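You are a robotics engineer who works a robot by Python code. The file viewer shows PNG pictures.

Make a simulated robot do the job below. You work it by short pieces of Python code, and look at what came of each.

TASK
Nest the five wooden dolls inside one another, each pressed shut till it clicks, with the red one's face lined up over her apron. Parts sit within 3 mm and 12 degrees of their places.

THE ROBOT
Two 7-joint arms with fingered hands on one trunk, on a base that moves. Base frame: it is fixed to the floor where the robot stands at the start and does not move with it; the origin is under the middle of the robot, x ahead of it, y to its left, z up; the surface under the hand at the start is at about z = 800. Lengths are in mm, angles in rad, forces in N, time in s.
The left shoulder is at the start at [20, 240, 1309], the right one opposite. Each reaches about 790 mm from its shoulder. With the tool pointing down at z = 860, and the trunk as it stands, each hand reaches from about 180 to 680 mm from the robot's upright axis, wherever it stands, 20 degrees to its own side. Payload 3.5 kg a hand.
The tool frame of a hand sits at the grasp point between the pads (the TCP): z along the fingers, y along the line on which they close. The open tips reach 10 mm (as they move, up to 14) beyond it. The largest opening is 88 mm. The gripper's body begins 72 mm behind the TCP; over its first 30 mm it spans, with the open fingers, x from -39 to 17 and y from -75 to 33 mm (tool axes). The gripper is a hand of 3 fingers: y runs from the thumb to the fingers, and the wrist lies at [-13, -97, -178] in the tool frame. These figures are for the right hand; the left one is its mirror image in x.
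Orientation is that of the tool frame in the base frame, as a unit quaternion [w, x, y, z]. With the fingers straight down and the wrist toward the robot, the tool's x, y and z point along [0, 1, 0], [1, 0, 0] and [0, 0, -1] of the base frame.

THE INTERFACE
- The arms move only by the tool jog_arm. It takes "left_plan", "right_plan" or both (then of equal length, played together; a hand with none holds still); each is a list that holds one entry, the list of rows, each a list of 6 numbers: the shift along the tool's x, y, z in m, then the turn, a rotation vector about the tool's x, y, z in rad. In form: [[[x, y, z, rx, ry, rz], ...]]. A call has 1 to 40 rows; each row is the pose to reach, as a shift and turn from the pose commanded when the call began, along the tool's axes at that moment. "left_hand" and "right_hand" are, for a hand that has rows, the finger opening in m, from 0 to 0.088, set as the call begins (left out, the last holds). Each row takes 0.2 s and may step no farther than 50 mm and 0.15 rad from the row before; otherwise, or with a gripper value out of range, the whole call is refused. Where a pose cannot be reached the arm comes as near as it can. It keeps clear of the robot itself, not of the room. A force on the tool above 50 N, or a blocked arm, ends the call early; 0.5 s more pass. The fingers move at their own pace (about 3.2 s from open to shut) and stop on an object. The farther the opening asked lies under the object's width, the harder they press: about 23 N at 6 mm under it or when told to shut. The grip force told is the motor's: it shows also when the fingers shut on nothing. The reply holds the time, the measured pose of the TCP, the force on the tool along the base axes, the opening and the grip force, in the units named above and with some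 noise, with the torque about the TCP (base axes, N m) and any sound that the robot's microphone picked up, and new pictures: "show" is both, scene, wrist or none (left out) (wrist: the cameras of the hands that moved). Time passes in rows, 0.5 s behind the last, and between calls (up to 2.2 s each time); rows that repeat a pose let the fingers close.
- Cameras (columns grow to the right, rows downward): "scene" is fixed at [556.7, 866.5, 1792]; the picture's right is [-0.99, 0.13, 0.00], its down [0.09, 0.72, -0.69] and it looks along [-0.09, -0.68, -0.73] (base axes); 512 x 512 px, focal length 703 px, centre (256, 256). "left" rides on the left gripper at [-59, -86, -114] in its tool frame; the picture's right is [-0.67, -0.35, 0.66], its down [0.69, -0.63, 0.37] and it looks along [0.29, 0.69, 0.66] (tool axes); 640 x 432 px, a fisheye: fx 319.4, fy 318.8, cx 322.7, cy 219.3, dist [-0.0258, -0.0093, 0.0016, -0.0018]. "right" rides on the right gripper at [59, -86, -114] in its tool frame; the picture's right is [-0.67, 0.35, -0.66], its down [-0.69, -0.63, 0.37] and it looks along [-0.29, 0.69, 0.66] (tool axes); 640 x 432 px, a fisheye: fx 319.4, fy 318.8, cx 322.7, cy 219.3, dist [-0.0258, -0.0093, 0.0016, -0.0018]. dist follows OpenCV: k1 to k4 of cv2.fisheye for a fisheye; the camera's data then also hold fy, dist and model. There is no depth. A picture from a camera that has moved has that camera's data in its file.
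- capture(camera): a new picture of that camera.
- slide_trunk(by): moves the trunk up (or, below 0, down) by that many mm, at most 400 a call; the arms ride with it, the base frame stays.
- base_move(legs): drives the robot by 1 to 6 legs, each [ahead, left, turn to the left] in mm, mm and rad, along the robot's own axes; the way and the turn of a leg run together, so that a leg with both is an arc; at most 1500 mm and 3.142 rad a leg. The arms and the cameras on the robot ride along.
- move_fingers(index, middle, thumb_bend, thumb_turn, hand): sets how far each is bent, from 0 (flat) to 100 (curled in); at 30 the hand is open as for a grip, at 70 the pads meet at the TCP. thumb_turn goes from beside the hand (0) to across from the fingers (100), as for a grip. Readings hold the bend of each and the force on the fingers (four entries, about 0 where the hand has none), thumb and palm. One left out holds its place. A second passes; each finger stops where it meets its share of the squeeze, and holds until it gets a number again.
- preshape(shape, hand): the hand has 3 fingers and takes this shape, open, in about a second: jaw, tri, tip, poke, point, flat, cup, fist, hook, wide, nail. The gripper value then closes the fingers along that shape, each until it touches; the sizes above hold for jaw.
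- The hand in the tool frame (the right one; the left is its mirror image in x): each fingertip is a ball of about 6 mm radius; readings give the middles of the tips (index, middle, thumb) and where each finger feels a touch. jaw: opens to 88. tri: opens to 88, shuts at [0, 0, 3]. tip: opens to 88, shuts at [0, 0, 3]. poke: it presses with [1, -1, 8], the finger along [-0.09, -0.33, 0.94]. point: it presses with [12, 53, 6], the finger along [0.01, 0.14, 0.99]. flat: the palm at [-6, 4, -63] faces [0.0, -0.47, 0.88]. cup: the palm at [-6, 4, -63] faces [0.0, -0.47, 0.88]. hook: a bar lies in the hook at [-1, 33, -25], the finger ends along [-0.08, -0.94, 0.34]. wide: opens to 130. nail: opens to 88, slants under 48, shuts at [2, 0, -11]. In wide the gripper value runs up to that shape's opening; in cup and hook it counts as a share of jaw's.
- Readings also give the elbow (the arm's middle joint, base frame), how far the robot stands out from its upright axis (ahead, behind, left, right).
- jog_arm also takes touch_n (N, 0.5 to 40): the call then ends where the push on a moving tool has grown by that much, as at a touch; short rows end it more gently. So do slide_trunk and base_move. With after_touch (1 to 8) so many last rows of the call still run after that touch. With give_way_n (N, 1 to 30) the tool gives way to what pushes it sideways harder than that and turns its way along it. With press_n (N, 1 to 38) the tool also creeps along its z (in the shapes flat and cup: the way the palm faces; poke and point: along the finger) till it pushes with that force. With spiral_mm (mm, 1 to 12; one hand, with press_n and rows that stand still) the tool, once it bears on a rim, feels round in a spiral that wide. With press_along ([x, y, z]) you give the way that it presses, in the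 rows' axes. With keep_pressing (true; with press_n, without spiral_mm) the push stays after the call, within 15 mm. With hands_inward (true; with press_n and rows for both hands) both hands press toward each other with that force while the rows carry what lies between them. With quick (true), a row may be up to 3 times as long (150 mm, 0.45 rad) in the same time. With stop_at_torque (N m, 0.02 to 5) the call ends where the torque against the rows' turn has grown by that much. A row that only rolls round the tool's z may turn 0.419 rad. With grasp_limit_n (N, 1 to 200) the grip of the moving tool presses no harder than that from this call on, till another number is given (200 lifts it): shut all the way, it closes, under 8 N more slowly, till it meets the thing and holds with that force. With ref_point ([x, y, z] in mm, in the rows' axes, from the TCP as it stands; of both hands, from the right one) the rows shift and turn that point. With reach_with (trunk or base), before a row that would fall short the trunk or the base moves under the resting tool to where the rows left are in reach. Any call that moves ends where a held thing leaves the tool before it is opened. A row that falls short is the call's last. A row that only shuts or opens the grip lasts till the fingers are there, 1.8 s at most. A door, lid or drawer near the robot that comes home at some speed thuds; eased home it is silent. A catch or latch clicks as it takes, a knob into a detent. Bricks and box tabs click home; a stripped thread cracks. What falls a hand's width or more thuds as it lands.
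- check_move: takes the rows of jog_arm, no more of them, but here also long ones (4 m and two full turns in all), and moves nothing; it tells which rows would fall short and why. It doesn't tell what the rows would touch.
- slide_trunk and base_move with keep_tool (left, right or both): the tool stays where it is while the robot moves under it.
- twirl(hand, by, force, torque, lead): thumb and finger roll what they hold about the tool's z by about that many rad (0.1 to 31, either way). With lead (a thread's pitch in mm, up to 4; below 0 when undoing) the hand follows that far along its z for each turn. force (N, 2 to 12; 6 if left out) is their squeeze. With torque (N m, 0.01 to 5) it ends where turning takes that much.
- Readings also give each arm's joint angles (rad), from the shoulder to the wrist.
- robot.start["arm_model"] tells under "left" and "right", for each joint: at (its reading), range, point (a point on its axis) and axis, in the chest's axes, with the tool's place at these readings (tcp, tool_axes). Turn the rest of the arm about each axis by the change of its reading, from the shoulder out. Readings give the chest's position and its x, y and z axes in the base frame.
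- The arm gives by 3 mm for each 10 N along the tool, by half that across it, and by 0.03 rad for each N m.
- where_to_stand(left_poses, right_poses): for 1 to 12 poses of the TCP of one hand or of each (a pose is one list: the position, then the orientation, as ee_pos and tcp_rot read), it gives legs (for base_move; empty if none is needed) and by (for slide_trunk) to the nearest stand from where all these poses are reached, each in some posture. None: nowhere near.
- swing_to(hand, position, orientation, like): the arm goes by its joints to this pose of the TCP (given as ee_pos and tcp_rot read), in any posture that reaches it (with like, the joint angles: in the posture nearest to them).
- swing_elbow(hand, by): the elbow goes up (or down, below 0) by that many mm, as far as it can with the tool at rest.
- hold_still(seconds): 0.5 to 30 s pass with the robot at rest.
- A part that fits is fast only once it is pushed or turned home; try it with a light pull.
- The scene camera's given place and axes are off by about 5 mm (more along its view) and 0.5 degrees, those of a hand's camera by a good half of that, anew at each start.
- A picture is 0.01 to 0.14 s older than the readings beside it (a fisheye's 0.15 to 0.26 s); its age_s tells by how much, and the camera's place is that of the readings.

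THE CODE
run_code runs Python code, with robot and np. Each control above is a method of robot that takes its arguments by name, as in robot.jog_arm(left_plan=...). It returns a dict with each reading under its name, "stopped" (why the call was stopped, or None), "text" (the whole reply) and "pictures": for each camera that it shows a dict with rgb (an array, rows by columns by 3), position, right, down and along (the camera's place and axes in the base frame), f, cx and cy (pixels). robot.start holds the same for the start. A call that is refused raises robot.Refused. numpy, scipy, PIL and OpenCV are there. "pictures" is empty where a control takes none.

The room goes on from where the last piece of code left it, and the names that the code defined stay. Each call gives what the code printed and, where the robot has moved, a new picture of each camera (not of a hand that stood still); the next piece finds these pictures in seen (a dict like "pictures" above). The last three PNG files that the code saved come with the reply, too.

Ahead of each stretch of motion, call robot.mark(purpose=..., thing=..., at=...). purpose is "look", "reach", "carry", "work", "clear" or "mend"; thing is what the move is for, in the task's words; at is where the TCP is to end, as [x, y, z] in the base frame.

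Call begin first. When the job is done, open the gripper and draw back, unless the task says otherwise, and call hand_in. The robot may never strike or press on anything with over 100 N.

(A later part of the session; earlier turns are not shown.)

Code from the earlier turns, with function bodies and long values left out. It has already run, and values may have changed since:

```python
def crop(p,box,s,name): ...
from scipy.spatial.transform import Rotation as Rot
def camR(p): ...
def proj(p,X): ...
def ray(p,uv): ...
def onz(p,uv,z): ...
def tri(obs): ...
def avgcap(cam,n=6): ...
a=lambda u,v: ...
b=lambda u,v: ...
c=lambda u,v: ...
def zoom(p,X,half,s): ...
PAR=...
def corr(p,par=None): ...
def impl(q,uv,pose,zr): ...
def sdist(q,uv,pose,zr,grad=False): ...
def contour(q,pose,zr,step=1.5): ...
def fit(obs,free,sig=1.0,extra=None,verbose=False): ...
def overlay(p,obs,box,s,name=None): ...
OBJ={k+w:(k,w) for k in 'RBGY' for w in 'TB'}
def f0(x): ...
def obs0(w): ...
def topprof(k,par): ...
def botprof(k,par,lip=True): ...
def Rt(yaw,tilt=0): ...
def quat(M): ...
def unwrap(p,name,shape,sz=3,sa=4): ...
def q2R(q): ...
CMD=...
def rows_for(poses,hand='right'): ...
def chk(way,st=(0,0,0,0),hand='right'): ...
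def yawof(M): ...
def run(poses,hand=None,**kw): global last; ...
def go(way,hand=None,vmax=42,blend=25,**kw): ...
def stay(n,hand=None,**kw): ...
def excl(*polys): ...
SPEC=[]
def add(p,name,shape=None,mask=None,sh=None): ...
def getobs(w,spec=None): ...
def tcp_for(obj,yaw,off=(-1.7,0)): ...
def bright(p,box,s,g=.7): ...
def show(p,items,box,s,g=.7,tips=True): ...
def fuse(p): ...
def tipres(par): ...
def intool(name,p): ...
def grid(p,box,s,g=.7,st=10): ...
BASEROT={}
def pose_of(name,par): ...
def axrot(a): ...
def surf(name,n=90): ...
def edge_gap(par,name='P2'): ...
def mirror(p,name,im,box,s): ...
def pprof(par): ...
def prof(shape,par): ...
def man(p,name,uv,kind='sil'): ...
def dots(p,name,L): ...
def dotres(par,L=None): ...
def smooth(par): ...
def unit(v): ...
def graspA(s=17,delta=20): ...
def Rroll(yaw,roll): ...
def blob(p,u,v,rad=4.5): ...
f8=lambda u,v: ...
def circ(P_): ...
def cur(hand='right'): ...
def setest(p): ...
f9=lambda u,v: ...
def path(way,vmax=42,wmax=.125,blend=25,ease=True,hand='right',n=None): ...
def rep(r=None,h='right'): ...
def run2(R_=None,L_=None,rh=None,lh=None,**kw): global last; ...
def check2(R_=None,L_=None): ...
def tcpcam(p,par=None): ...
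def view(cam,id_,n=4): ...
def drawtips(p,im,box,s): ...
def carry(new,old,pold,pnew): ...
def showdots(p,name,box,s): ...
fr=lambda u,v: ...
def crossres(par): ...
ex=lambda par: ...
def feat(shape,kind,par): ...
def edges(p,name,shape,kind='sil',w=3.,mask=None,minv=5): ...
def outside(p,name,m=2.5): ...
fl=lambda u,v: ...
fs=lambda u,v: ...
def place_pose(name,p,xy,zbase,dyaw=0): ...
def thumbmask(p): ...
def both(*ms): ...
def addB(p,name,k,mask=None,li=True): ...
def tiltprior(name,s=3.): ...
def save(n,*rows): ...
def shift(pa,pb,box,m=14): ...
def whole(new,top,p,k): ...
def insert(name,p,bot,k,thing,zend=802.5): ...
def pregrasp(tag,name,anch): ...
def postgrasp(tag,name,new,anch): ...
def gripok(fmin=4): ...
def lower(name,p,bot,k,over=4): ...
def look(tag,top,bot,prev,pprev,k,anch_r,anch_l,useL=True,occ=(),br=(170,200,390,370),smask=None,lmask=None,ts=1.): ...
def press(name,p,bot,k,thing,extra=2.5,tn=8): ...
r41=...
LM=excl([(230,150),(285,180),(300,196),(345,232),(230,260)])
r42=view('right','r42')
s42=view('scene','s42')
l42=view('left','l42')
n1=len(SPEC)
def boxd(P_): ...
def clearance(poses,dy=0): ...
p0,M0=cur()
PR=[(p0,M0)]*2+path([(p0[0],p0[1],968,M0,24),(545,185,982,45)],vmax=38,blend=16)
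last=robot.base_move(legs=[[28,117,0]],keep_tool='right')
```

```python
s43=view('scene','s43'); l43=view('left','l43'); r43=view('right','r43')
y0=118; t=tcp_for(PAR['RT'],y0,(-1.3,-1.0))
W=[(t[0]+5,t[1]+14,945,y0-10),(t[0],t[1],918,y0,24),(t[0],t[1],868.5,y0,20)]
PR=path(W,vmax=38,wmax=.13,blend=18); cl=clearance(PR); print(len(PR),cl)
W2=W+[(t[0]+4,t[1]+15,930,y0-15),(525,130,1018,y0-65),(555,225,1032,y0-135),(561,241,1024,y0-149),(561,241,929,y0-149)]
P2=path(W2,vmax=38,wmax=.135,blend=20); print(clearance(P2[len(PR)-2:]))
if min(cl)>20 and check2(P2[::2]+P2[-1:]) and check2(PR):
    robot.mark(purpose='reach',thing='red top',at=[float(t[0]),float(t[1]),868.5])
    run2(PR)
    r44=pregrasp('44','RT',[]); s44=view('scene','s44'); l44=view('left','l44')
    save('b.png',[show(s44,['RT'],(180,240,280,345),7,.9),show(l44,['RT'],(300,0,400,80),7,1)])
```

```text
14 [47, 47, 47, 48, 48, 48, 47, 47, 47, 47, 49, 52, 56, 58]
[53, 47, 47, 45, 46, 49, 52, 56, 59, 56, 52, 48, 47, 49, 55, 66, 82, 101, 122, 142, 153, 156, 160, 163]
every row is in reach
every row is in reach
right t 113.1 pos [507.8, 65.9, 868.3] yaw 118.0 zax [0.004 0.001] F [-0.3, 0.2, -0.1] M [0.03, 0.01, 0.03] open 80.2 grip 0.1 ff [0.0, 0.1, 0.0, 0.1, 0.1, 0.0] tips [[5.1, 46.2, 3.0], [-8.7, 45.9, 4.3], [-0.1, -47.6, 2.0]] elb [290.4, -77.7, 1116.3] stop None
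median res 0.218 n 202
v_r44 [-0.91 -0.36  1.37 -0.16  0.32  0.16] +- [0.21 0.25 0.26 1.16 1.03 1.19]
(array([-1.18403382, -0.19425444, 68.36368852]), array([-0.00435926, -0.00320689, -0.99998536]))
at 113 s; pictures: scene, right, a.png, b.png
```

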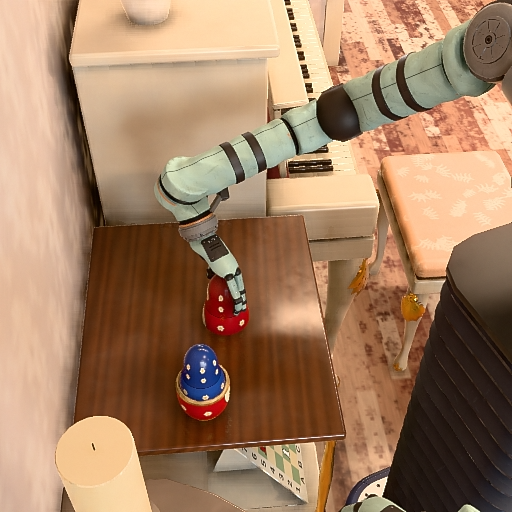

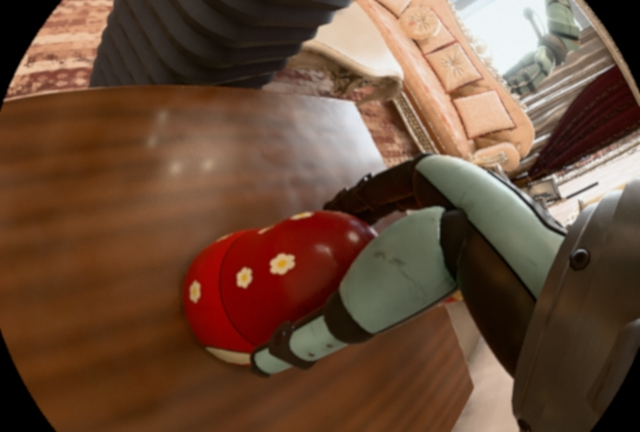

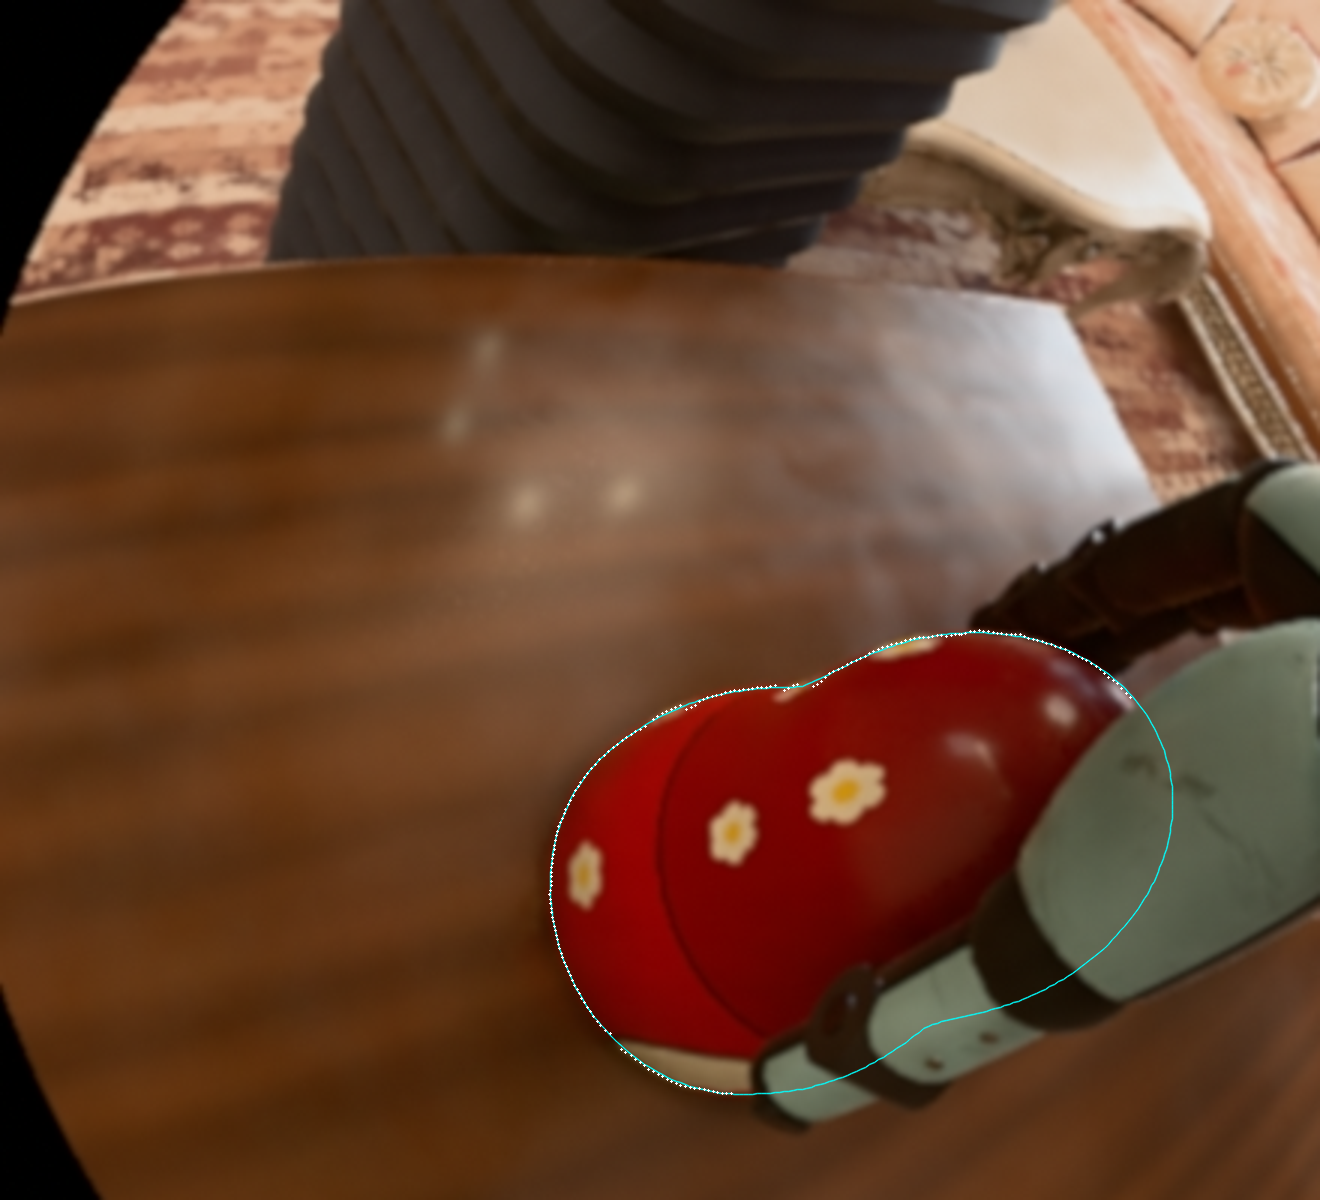

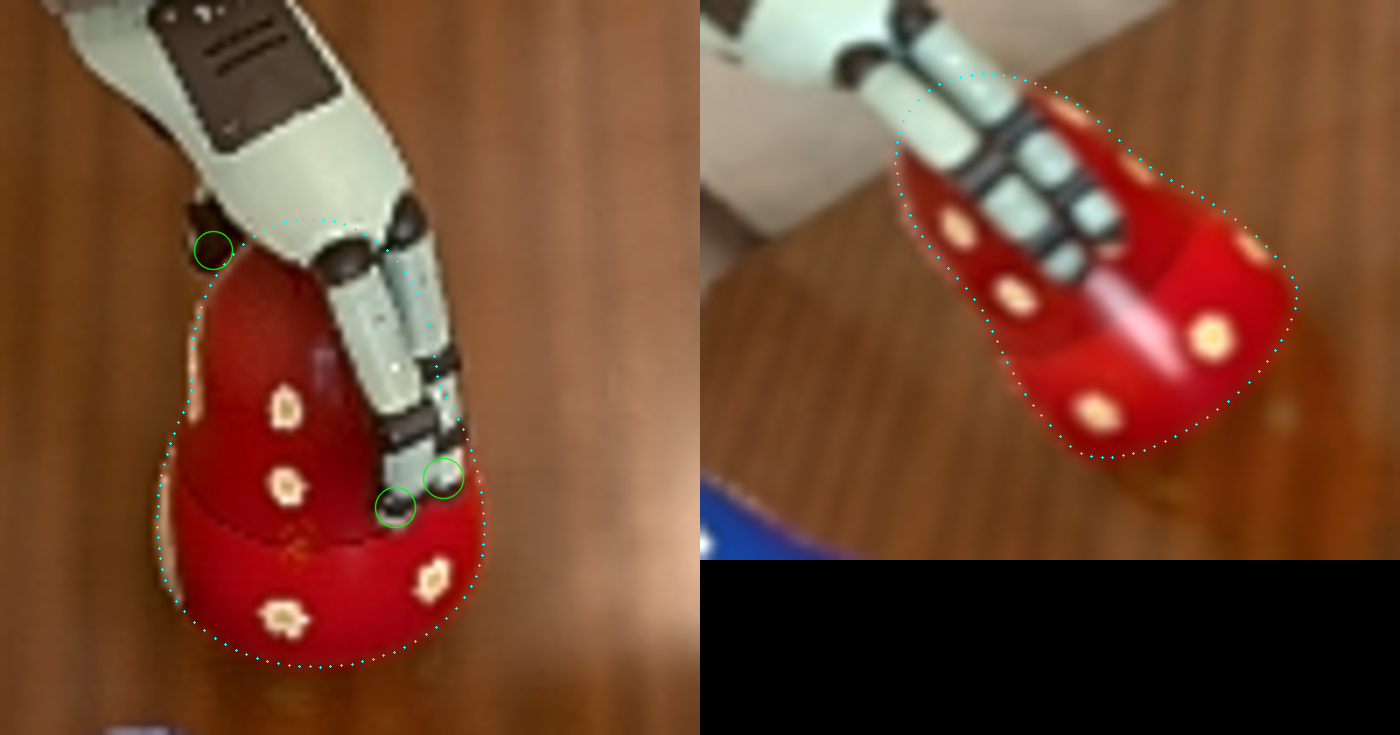

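```python
p0,M0=cur(); run2([(p0+M0@[0,.5,.5],M0)]*7,rh=49,grasp_limit_n=14)
r45=postgrasp('45','RT','RT1',[]); off=intool('RT1',r45)[0]
if gripok() and abs(off[0]+1.3)<2.5:
    p0,M0=cur(); pa,Ma=place_pose('RT1',r45,PAR['RB2'],956,dyaw=-149)
    PR=path([(p0[0]+1,p0[1]+3,900,y0-4,22),(520,120,1005,y0-62),(545,190,1042,y0-112),(*(pa+[-1,-4,8]),y0-145,30),(*pa,Ma,16)],vmax=36,wmax=.13,blend=22)
    cl=clearance(PR); print(len(PR),min(cl),[(round(np.linalg.norm(p[:2]-PAR['RB2'])),round(p[2]-68)) for p,_ in PR])
    if min(cl)>20 and check2(PR):
        robot.mark(purpose='carry',thing='red top onto the red bottom, face over apron',at=[float(pa[0]),float(pa[1]),930])
        run2(PR)
        r46,l46,s46=look('46','RT2',('RB2','RB2'),'RT1',r45,'R',[],[],br=(100,180,400,390),smask=lambda e:e[:,1]>372)
        print(shift(r45,r46,(185,250,300,305)))
```

```text
right t 115.2 pos [507.8, 65.7, 867.8] yaw 118.0 zax [0.003 0.003] F [-0.3, 0.0, -1.0] M [0.01, -0.01, -0.01] open 53.6 grip 13.6 ff [8.2, 4.4, 0.0, 0.1, 12.8, 0.0] tips [[5.1, 32.9, 2.8], [-9.6, 33.6, 2.9], [-1.1, -33.0, 3.1]] elb [290.4, -77.7, 1116.3] stop None
    right_mean force : [-0.12, 0.13, -0.16]
    right_touch : [[4.3, 29.8, 3.7], [-9.3, 29.3, 3.2], [-0.1, -29.5, 3.0]]
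[-1.03646563e+00  6.08393349e-02  6.80625559e+01]
23 45 [(181, 813), (178, 832), (173, 846), (166, 859), (160, 872), (153, 885), (147, 898), (140, 911), (134, 924), (127, 936), (117, 943), (106, 948), (95, 953), (85, 959), (74, 964), (63, 969), (52, 973), (41, 972), (30, 969), (19, 967), (8, 965), (1, 961), (1, 956)]
every row is in reach
right t 120.3 pos [562.2, 243.8, 1022.5] yaw -31.0 zax [-0.007 -0.008] F [0.1, -0.3, -0.5] M [0.0, -0.01, 0.0] open 53.6 grip 13.8 ff [8.6, 4.6, 0.1, 0.0, 13.0, 0.1] tips [[3.8, 33.5, 3.2], [-9.2, 32.4, 3.7], [-1.1, -33.0, 3.1]] elb [311.7, 71.9, 1084.7] stop None
    right_touch : [[3.7, 30.2, 4.1], [-9.1, 28.7, 4.0], [0.0, -28.5, 3.4]]
median res 0.244 n 695
v_r46 [-1.08 -1.12 -0.66 -0.08  0.89 -0.27] +- [0.38 0.39 0.49 1.08 1.07 1.19]
v_l46 [-0.85  0.87 -0.81  0.81  0.87 -0.13] +- [0.61 0.67 0.6  1.03 1.05 1.04]
RT2 [ 5.6034e+02  2.4392e+02  9.5308e+02 -2.1000e-01  1.6500e+00] +- [0.28 0.31 0.45 0.61 0.21]
RB2 [561.4  240.91] +- [0.22 0.27]
offset [-1.06  3.02] z over table 152.25 over seat 91.58 axis [-0.011 -0.008  1.   ] in tool [array([ 0.917, -0.436, 68.083]), array([-0.021, -0.009, -1.   ])]
(0, 0, 0.89)
at 120 s; pictures: scene, right, a.png
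```

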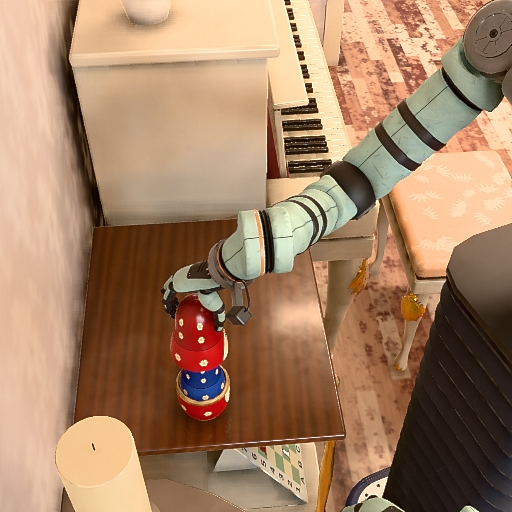

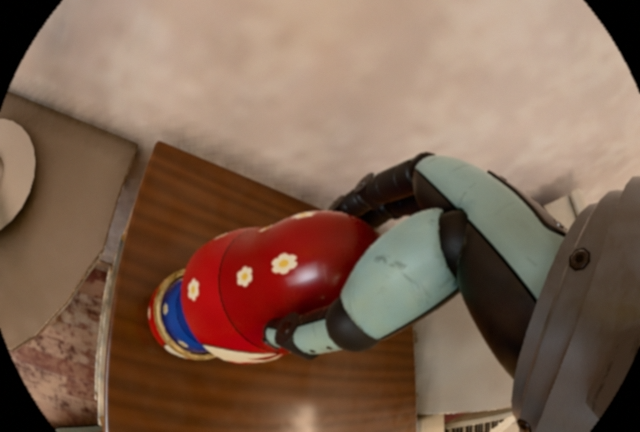

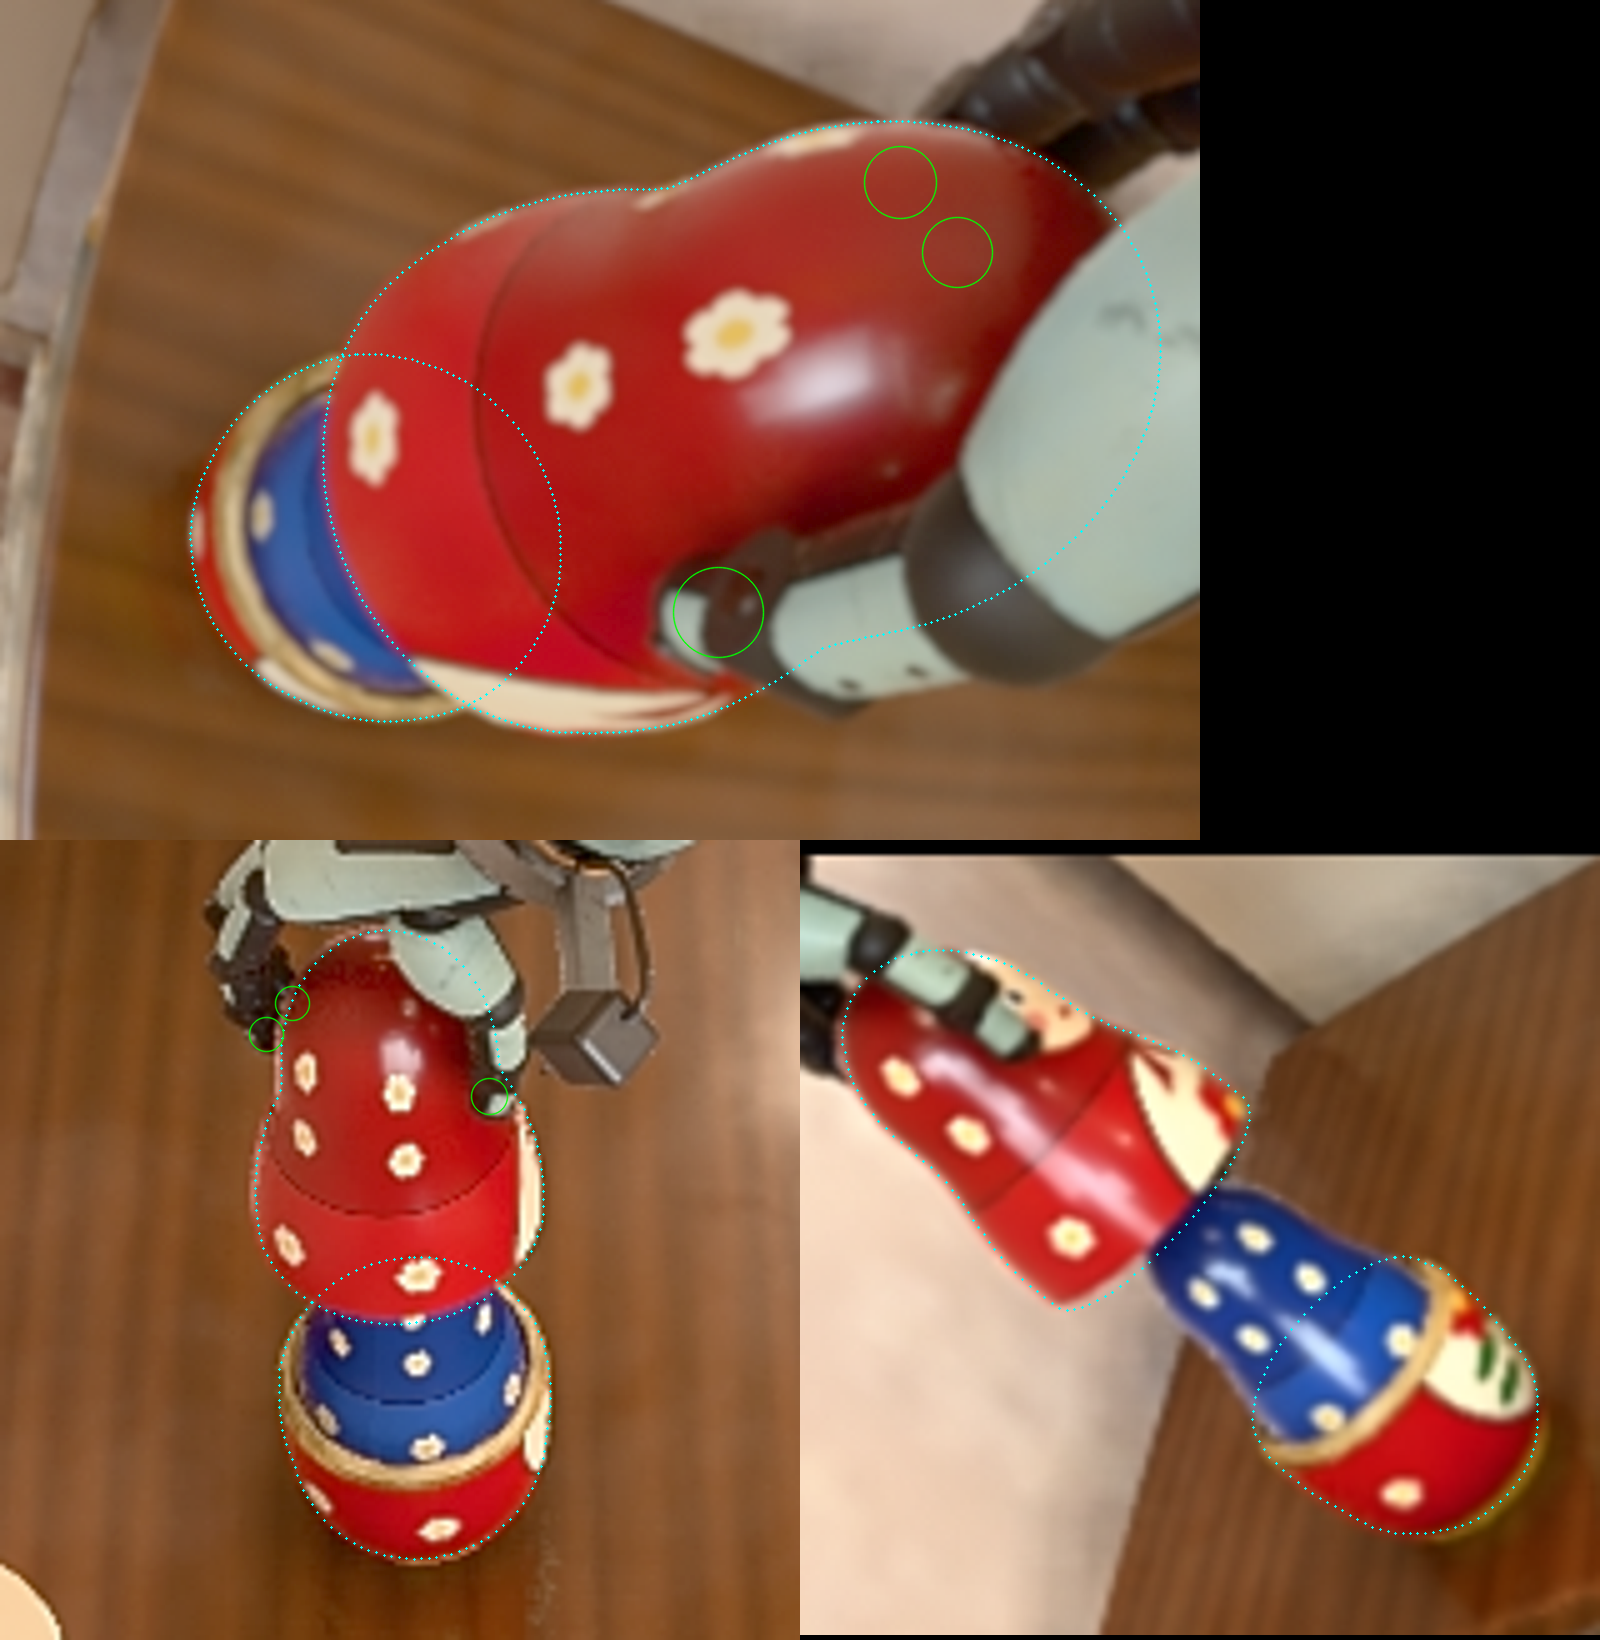

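```python
print(shift(r45,r46,(183,276,204,303)),shift(r45,r46,(270,250,300,277)))
def flower(p,name,shape,az0,z0,wa=16,wz=11):
    im=unwrap(p,name,shape)[...,1].astype(float); H=prof(shape,PAR)[0][-1]
    for _ in range(3):
        c0,r0=int(az0*4),int((H-z0)*3); sub=im[r0-wz*3:r0+wz*3,c0-wa*4:c0+wa*4]; w=(sub>.5*(sub.max()+np.median(sub)))*1.
        yy,xx=np.mgrid[r0-wz*3:r0-wz*3+sub.shape[0],c0-wa*4:c0+wa*4]; az0=(w*xx).sum()/w.sum()/4; z0=H-(w*yy).sum()/w.sum()/3
    return round(az0,1),round(z0,1)
print('on table',[flower(r45,'RT1',('R','T'),245,z) for z in(18,57,83)],[flower(s43,'RT',('R','T'),72,z) for z in(18,57,83)],[flower(l43,'RT',('R','T'),130,z) for z in(18,57,83)])
for p in (s46,l46,r46): print(p['cam'],'top',[flower(p,'RT2',('R','T'),95,z) for z in(18,57,83)],'bottom',flower(p,'RB2',('R','B'),95,37))
save('b.png',unwrap(l46,'RT2',('R','T'))[:,:900],unwrap(l46,'RB2',('R','B'))[:,:900],unwrap(s46,'RT2',('R','T'))[:,:900],unwrap(s46,'RB2',('R','B'))[:,:900])
save('a.png',[show(r45,['RT1'],(170,195,390,375),4),show(r46,['RT2'],(170,195,390,375),4)])
```

```text
(-2, -2, 0.98) (1, 0, 0.92)
on table [(np.float64(245.0), np.float64(17.7)), (np.float64(244.9), np.float64(57.2)), (np.float64(244.9), np.float64(82.5))] [(np.float64(72.1), np.float64(17.4)), (np.float64(71.7), np.float64(56.6)), (np.float64(71.7), np.float64(82.1))] [(np.float64(125.2), np.float64(19.1)), (np.float64(127.0), np.float64(56.9)), (np.float64(122.1), np.float64(81.5))]
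code71:7: RuntimeWarning: invalid value encountered in scalar divide
  yy,xx=np.mgrid[r0-wz*3:r0-wz*3+sub.shape[0],c0-wa*4:c0+wa*4]; az0=(w*xx).sum()/w.sum()/4; z0=H-(w*yy).sum()/w.sum()/3
Traceback (most recent call last):
  File "code71", line 10, in <module>
    for p in (s46,l46,r46): print(p['cam'],'top',[flower(p,'RT2',('R','T'),95,z) for z in(18,57,83)],'bottom',flower(p,'RB2',('R','B'),95,37))
                                                  ~~~~~~^^^^^^^^^^^^^^^^^^^^^^^^
  File "code71", line 6, in flower
    c0,r0=int(az0*4),int((H-z0)*3); sub=im[r0-wz*3:r0+wz*3,c0-wa*4:c0+wa*4]; w=(sub>.5*(sub.max()+np.median(sub)))*1.
          ~~~^^^^^^^
ValueError: cannot convert float NaN to integer
at 120 s; pictures: none, as the robot has not moved
```

```python
def upright_frame(name):
    o,A=pose_of(name,PAR)
    if len(PAR[name])==5: BASEROT[name]=Rot.from_rotvec(np.cross([0,0,1.],A[:,2])).as_matrix(); PAR[name]=np.r_[o,0,0]
upright_frame('RT2')
def align(top,bot,ps):
    for p in ps:
        try: print(p['cam'],'top',[tuple(map(float,flower(p,top,('R','T'),95,z))) for z in(18,57,83)],'bottom',tuple(map(float,flower(p,bot,('R','B'),95,37))))
        except Exception as e: print(p['cam'],'failed',e)
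align('RT2','RB2',(s46,l46,r46))
save('b.png',unwrap(l46,'RT2',('R','T'))[:,:900],unwrap(l46,'RB2',('R','B'))[:,:900],unwrap(s46,'RT2',('R','T'))[:,:900],unwrap(s46,'RB2',('R','B'))[:,:900])
```

```text
scene top [(94.6, 19.5), (93.8, 59.7), (94.4, 87.0)] bottom (95.2, 36.2)
left top [(95.4, 20.5), (96.4, 59.1), (95.7, 84.7)] bottom (94.5, 35.4)
right top [(95.9, 18.7), (96.2, 59.0), (100.8, 86.3)] bottom (95.3, 37.8)
at 120 s; pictures: b.png
```

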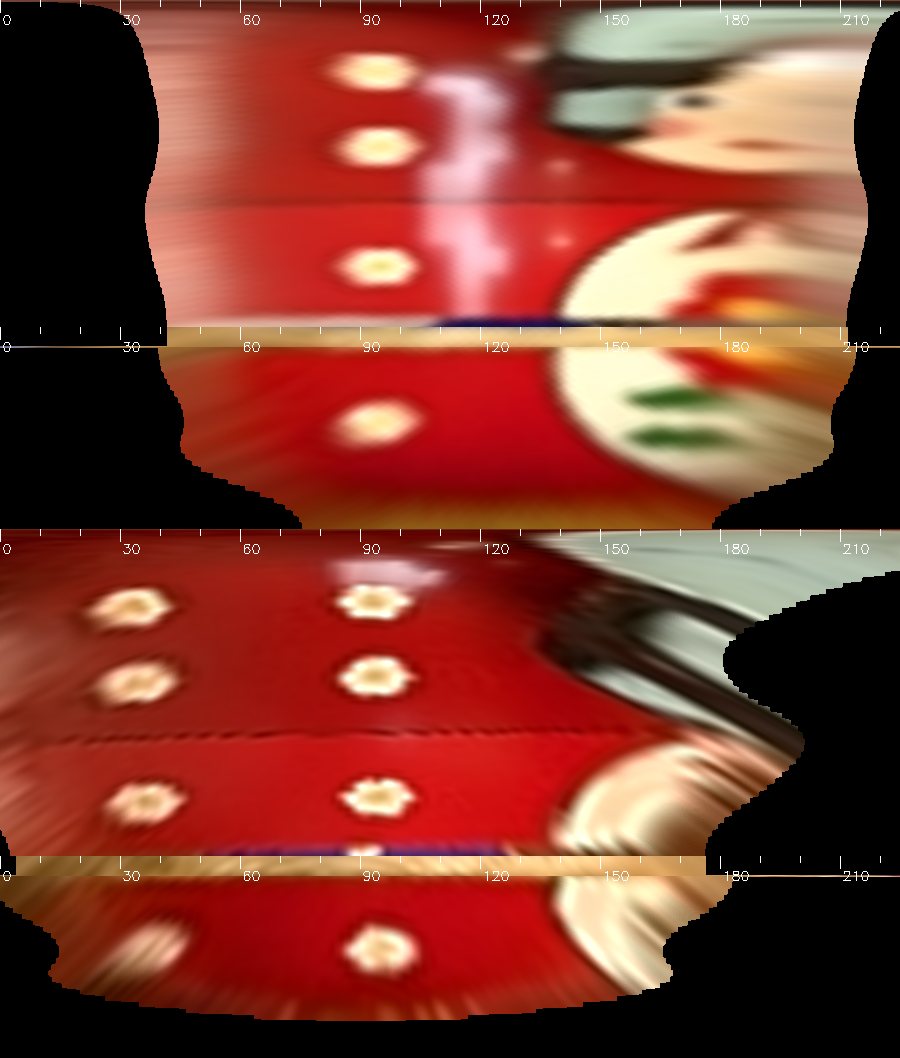

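```python
FZ=[17.6,57.0,82.3]
def rpt(name,az,z,par):
    o,A=pose_of(name,par); zz,rr=topprof('R',par); r_=np.interp(z,zz,rr); return o+A@[r_*np.cos(np.radians(az)),r_*np.sin(np.radians(az)),z]
def refineR(name,bot,r_,l_,s_):
    upright_frame(name); F=[]
    for p,rows in ((r_,(0,1)),(l_,(0,1,2)),(s_,(0,1))):
        for j in rows:
            az,z=flower(p,name,('R','T'),95,FZ[j]+1,wa=13,wz=9); F.append((p,j,proj(corr(p),rpt(name,az,z,PAR))[0]))
    F.append((r_,2,np.array(blob(r_,284,263.5,17))))
    PAR['az_'+name]=np.array([95.]); tiltprior(name,2.)
    def fr_(par): return np.concatenate([(proj(corr(p,par),rpt(name,par['az_'+name][0],FZ[j],par))[0]-uv)/.2 for p,j,uv in F])
    sp=[s for s in SPEC if any(s[0] is p for p in (r_,l_,s_))]
    for w in (2.5,2,1.5): fit(getobs(w,sp),[name,'az_'+name,'v_'+r_['id'],'v_'+l_['id']],extra=fr_)
    o,A=pose_of(name,PAR); print('res',(fr_(PAR)*.2).round(1),'az',PAR['az_'+name].round(1),'offset',(o[:2]-PAR[bot]).round(2),'over seat',(o[2]-PAR['tz'][0]-PAR['sR'][2]).round(2),'axis',A[:,2].round(3),[v.round(3) for v in intool(name,r_)])
    return o[:2]-PAR[bot],A[:,2]
d,a_=refineR('RT2','RB2',r46,l46,s46)
if np.linalg.norm(d)<4 and np.hypot(*a_[:2])<.04:
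    robot.mark(purpose='carry',thing='red top onto the red bottom, face over apron',at=[561,242,930])
    lower('RT2',r46,'RB2','R')
    r47,l47,s47=look('47','RT3',('RB2','RB2'),'RT2',r46,'R',[],[],br=(100,180,400,390),smask=lambda e:e[:,1]>365)
    refineR('RT3','RB2',r47,l47,s47); align('RT3','RB2',(s47,l47,r47))
```

```text
res [-0.1 -0.1  0.6  0.3 -0.3  0.1  0.2  0.1  0.2 -0.1  0.2  0.   0.3 -0.1
 -0.5 -0.4] az [95.9] offset [-0.52  3.67] over seat 93.06 axis [-0.008 -0.031  0.999] [array([ 1.26 , -0.713, 67.597]), array([-0.041,  0.004, -0.999])]
right t 122.5 pos [562.9, 242.6, 940.8] yaw -31.0 zax [-0.016 -0.029] F [0.0, -0.5, -1.0] M [-0.04, 0.03, 0.0] open 53.5 grip 14.0 ff [8.3, 5.0, 0.1, 0.1, 13.5, 0.0] tips [[6.0, 32.5, 3.0], [-9.0, 32.1, 2.9], [-1.1, -33.0, 3.1]] elb [311.0, 50.3, 1084.1] stop None
    right_touch : [[4.9, 29.9, 4.2], [-9.0, 28.3, 2.4], [-0.5, -28.5, 3.0]]
median res 0.26 n 727
v_r47 [ 0.25 -0.26  0.39  1.11 -0.45  0.02] +- [0.31 0.35 0.46 1.12 1.12 1.19]
v_l47 [-0.66  0.66 -0.93  0.96  0.76 -0.11] +- [0.61 0.69 0.62 1.05 1.09 1.04]
RT3 [561.26 238.09 871.63  -3.98   2.68] +- [0.21 0.3  0.49 0.55 0.44]
RB2 [561.11 241.16] +- [0.21 0.25]
offset [ 0.15 -3.08] z over table 70.81 over seat 10.13 axis [0.026 0.033 0.999] in tool [array([-2.262,  0.318, 69.329]), array([ 0.008,  0.006, -1.   ])]
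res [ 0.3 -0.   0.4  0.2 -0.1 -0.3  0.2 -0.1  0.  -0.1 -0.   0.1  0.  -0.
 -0.5 -0.2] az [96.7] offset [ 0.05 -2.76] over seat 10.56 axis [0.022 0.033 0.999] [array([-2.0420e+00, -6.0000e-02,  6.8349e+01]), array([ 0.005,  0.002, -1.   ])]
scene top [(96.7, 17.7), (96.7, 56.9), (98.6, 85.1)] bottom (94.8, 36.8)
left top [(96.4, 17.1), (96.1, 57.1), (97.2, 82.3)] bottom (95.4, 35.8)
right top [(96.6, 17.2), (96.5, 56.7), (100.5, 84.7)] bottom (95.6, 37.3)
at 123 s; pictures: scene, right, a.png
```

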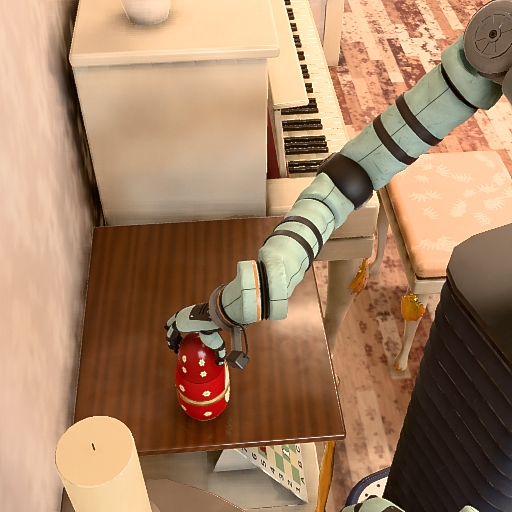

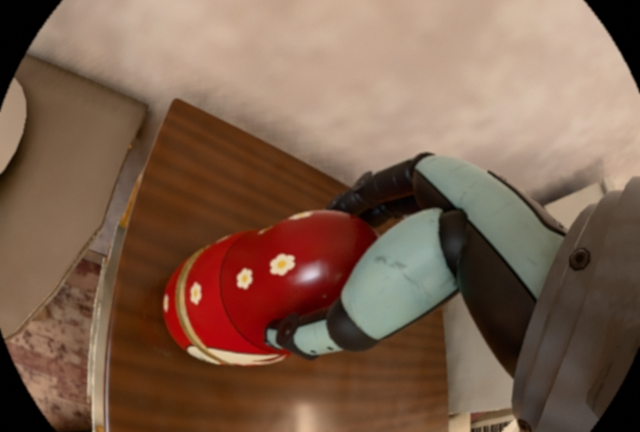

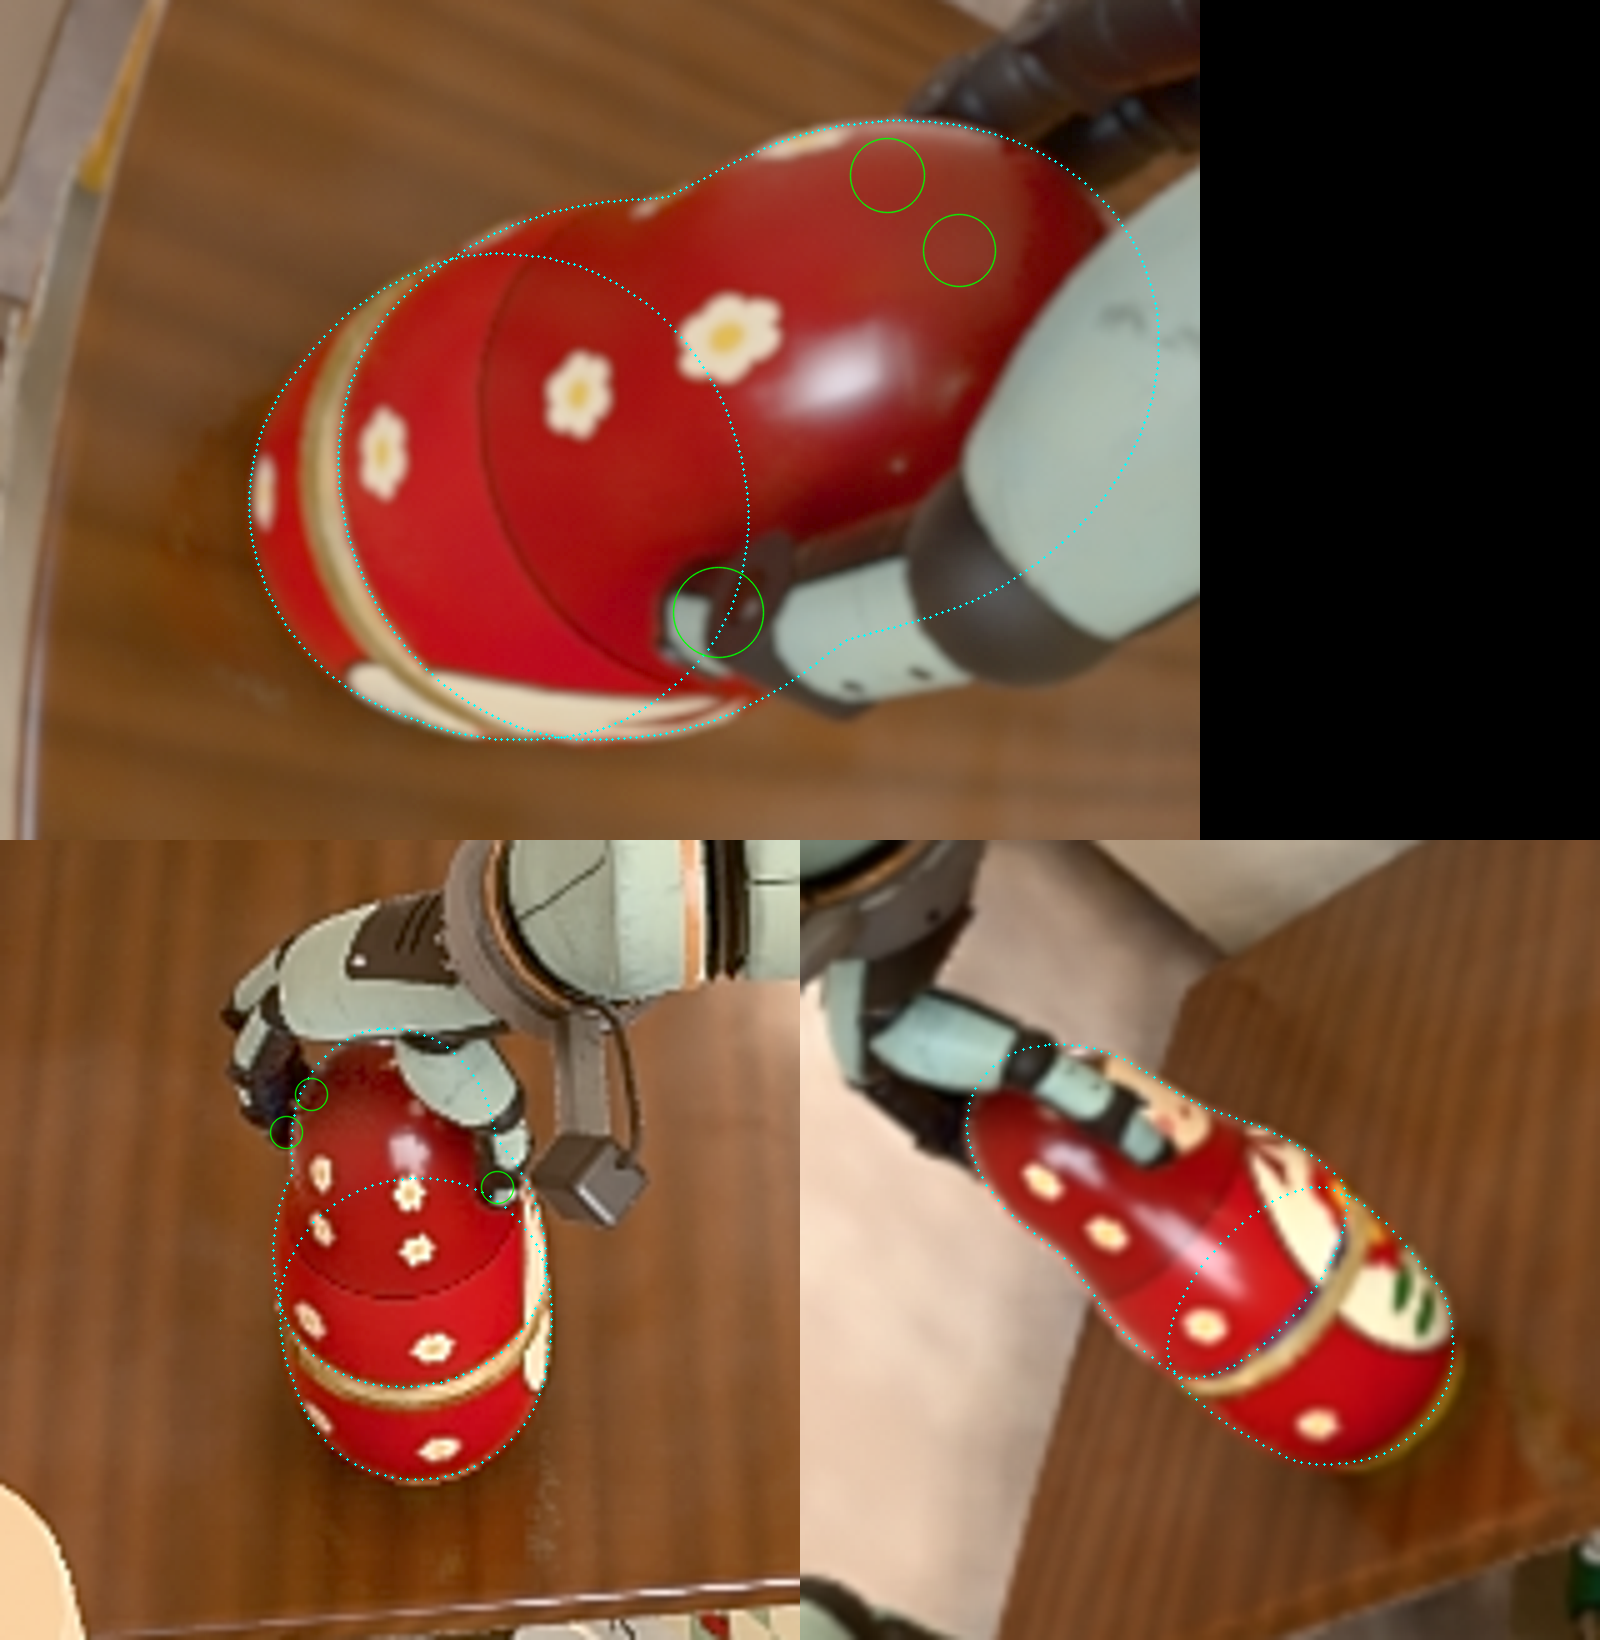

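```python
setest(r47); p0,M0=cur(); o=pose_of('RT3',PAR)[0]; h=o[2]-PAR['tz'][0]-PAR['sR'][2]
p1,M1=place_pose('RT3',r47,PAR['RB2']+[-.1,-.3],o[2],dyaw=-1.0)
robot.mark(purpose='work',thing='red doll, pressed shut',at=[float(v) for v in p1+[0,0,-h]])
zs=np.r_[0.3,1.0,np.linspace(2.2,h+3,8)]
run2([(p1+[0,0,-z],M1) for z in zs],touch_n=9)
r48,l48,s48=look('48','RT4',('RB2','RB3'),'RT3',r47,'R',[],[],br=(100,180,400,390),smask=lambda e:e[:,1]>365)
refineR('RT4','RB3',r48,l48,s48); align('RT4','RB3',(s48,l48,r48))
```

```text
right t 124.9 pos [561.5, 243.4, 928.2] yaw -32.1 zax [ 0.005 -0.004] F [2.0, -0.1, 6.1] M [-0.05, -0.04, 0.0] open 53.5 grip 13.9 ff [9.5, 5.1, 0.0, 0.0, 13.1, 0.1] tips [[5.2, 32.9, 4.0], [-9.0, 32.1, 2.9], [1.1, -32.5, 2.8]] elb [306.8, 43.6, 1079.5] stop None
    right_touch : [[4.1, 30.0, 4.7], [-8.9, 28.4, 2.1], [-0.7, -29.1, 2.8]]
    heard : snap
median res 0.288 n 489
v_r48 [-0.4  -0.61  0.19 -0.13  0.08 -0.11] +- [0.33 0.42 0.57 1.14 1.14 1.19]
v_l48 [-0.32  0.48 -1.12  0.93  0.81  0.02] +- [0.63 0.7  0.67 1.06 1.1  1.05]
RT4 [ 5.6082e+02  2.4149e+02  8.6090e+02 -4.3000e-01 -4.9000e-01] +- [0.24 0.41 0.61 0.59 0.42]
RB3 [561.1  241.31] +- [0.25 0.34]
offset [-0.27  0.18] z over table 60.07 over seat -0.6 axis [-0.005  0.01   1.   ] in tool [array([-1.4550e+00,  3.0000e-03,  6.7975e+01]), array([ 0.006, -0.004, -1.   ])]
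res [-0.  -0.   0.3  0.1 -0.1 -0.1  0.1 -0.   0.  -0.   0.2  0.3  0.   0.1
 -0.3 -0.1] az [95.1] offset [-0.25  0.67] over seat 0.08 axis [-0.004 -0.004  1.   ] [array([-1.105, -0.168, 68.06 ]), array([-0.005,  0.004, -1.   ])]
scene top [(94.8, 18.3), (95.0, 57.2), (97.1, 84.9)] bottom (95.3, 36.6)
left top [(95.1, 17.4), (94.7, 57.1), (96.3, 82.4)] bottom (94.6, 35.9)
right top [(95.1, 17.7), (94.9, 56.8), (99.3, 84.7)] bottom (94.5, 34.6)
at 125 s; pictures: scene, right, a.png
```

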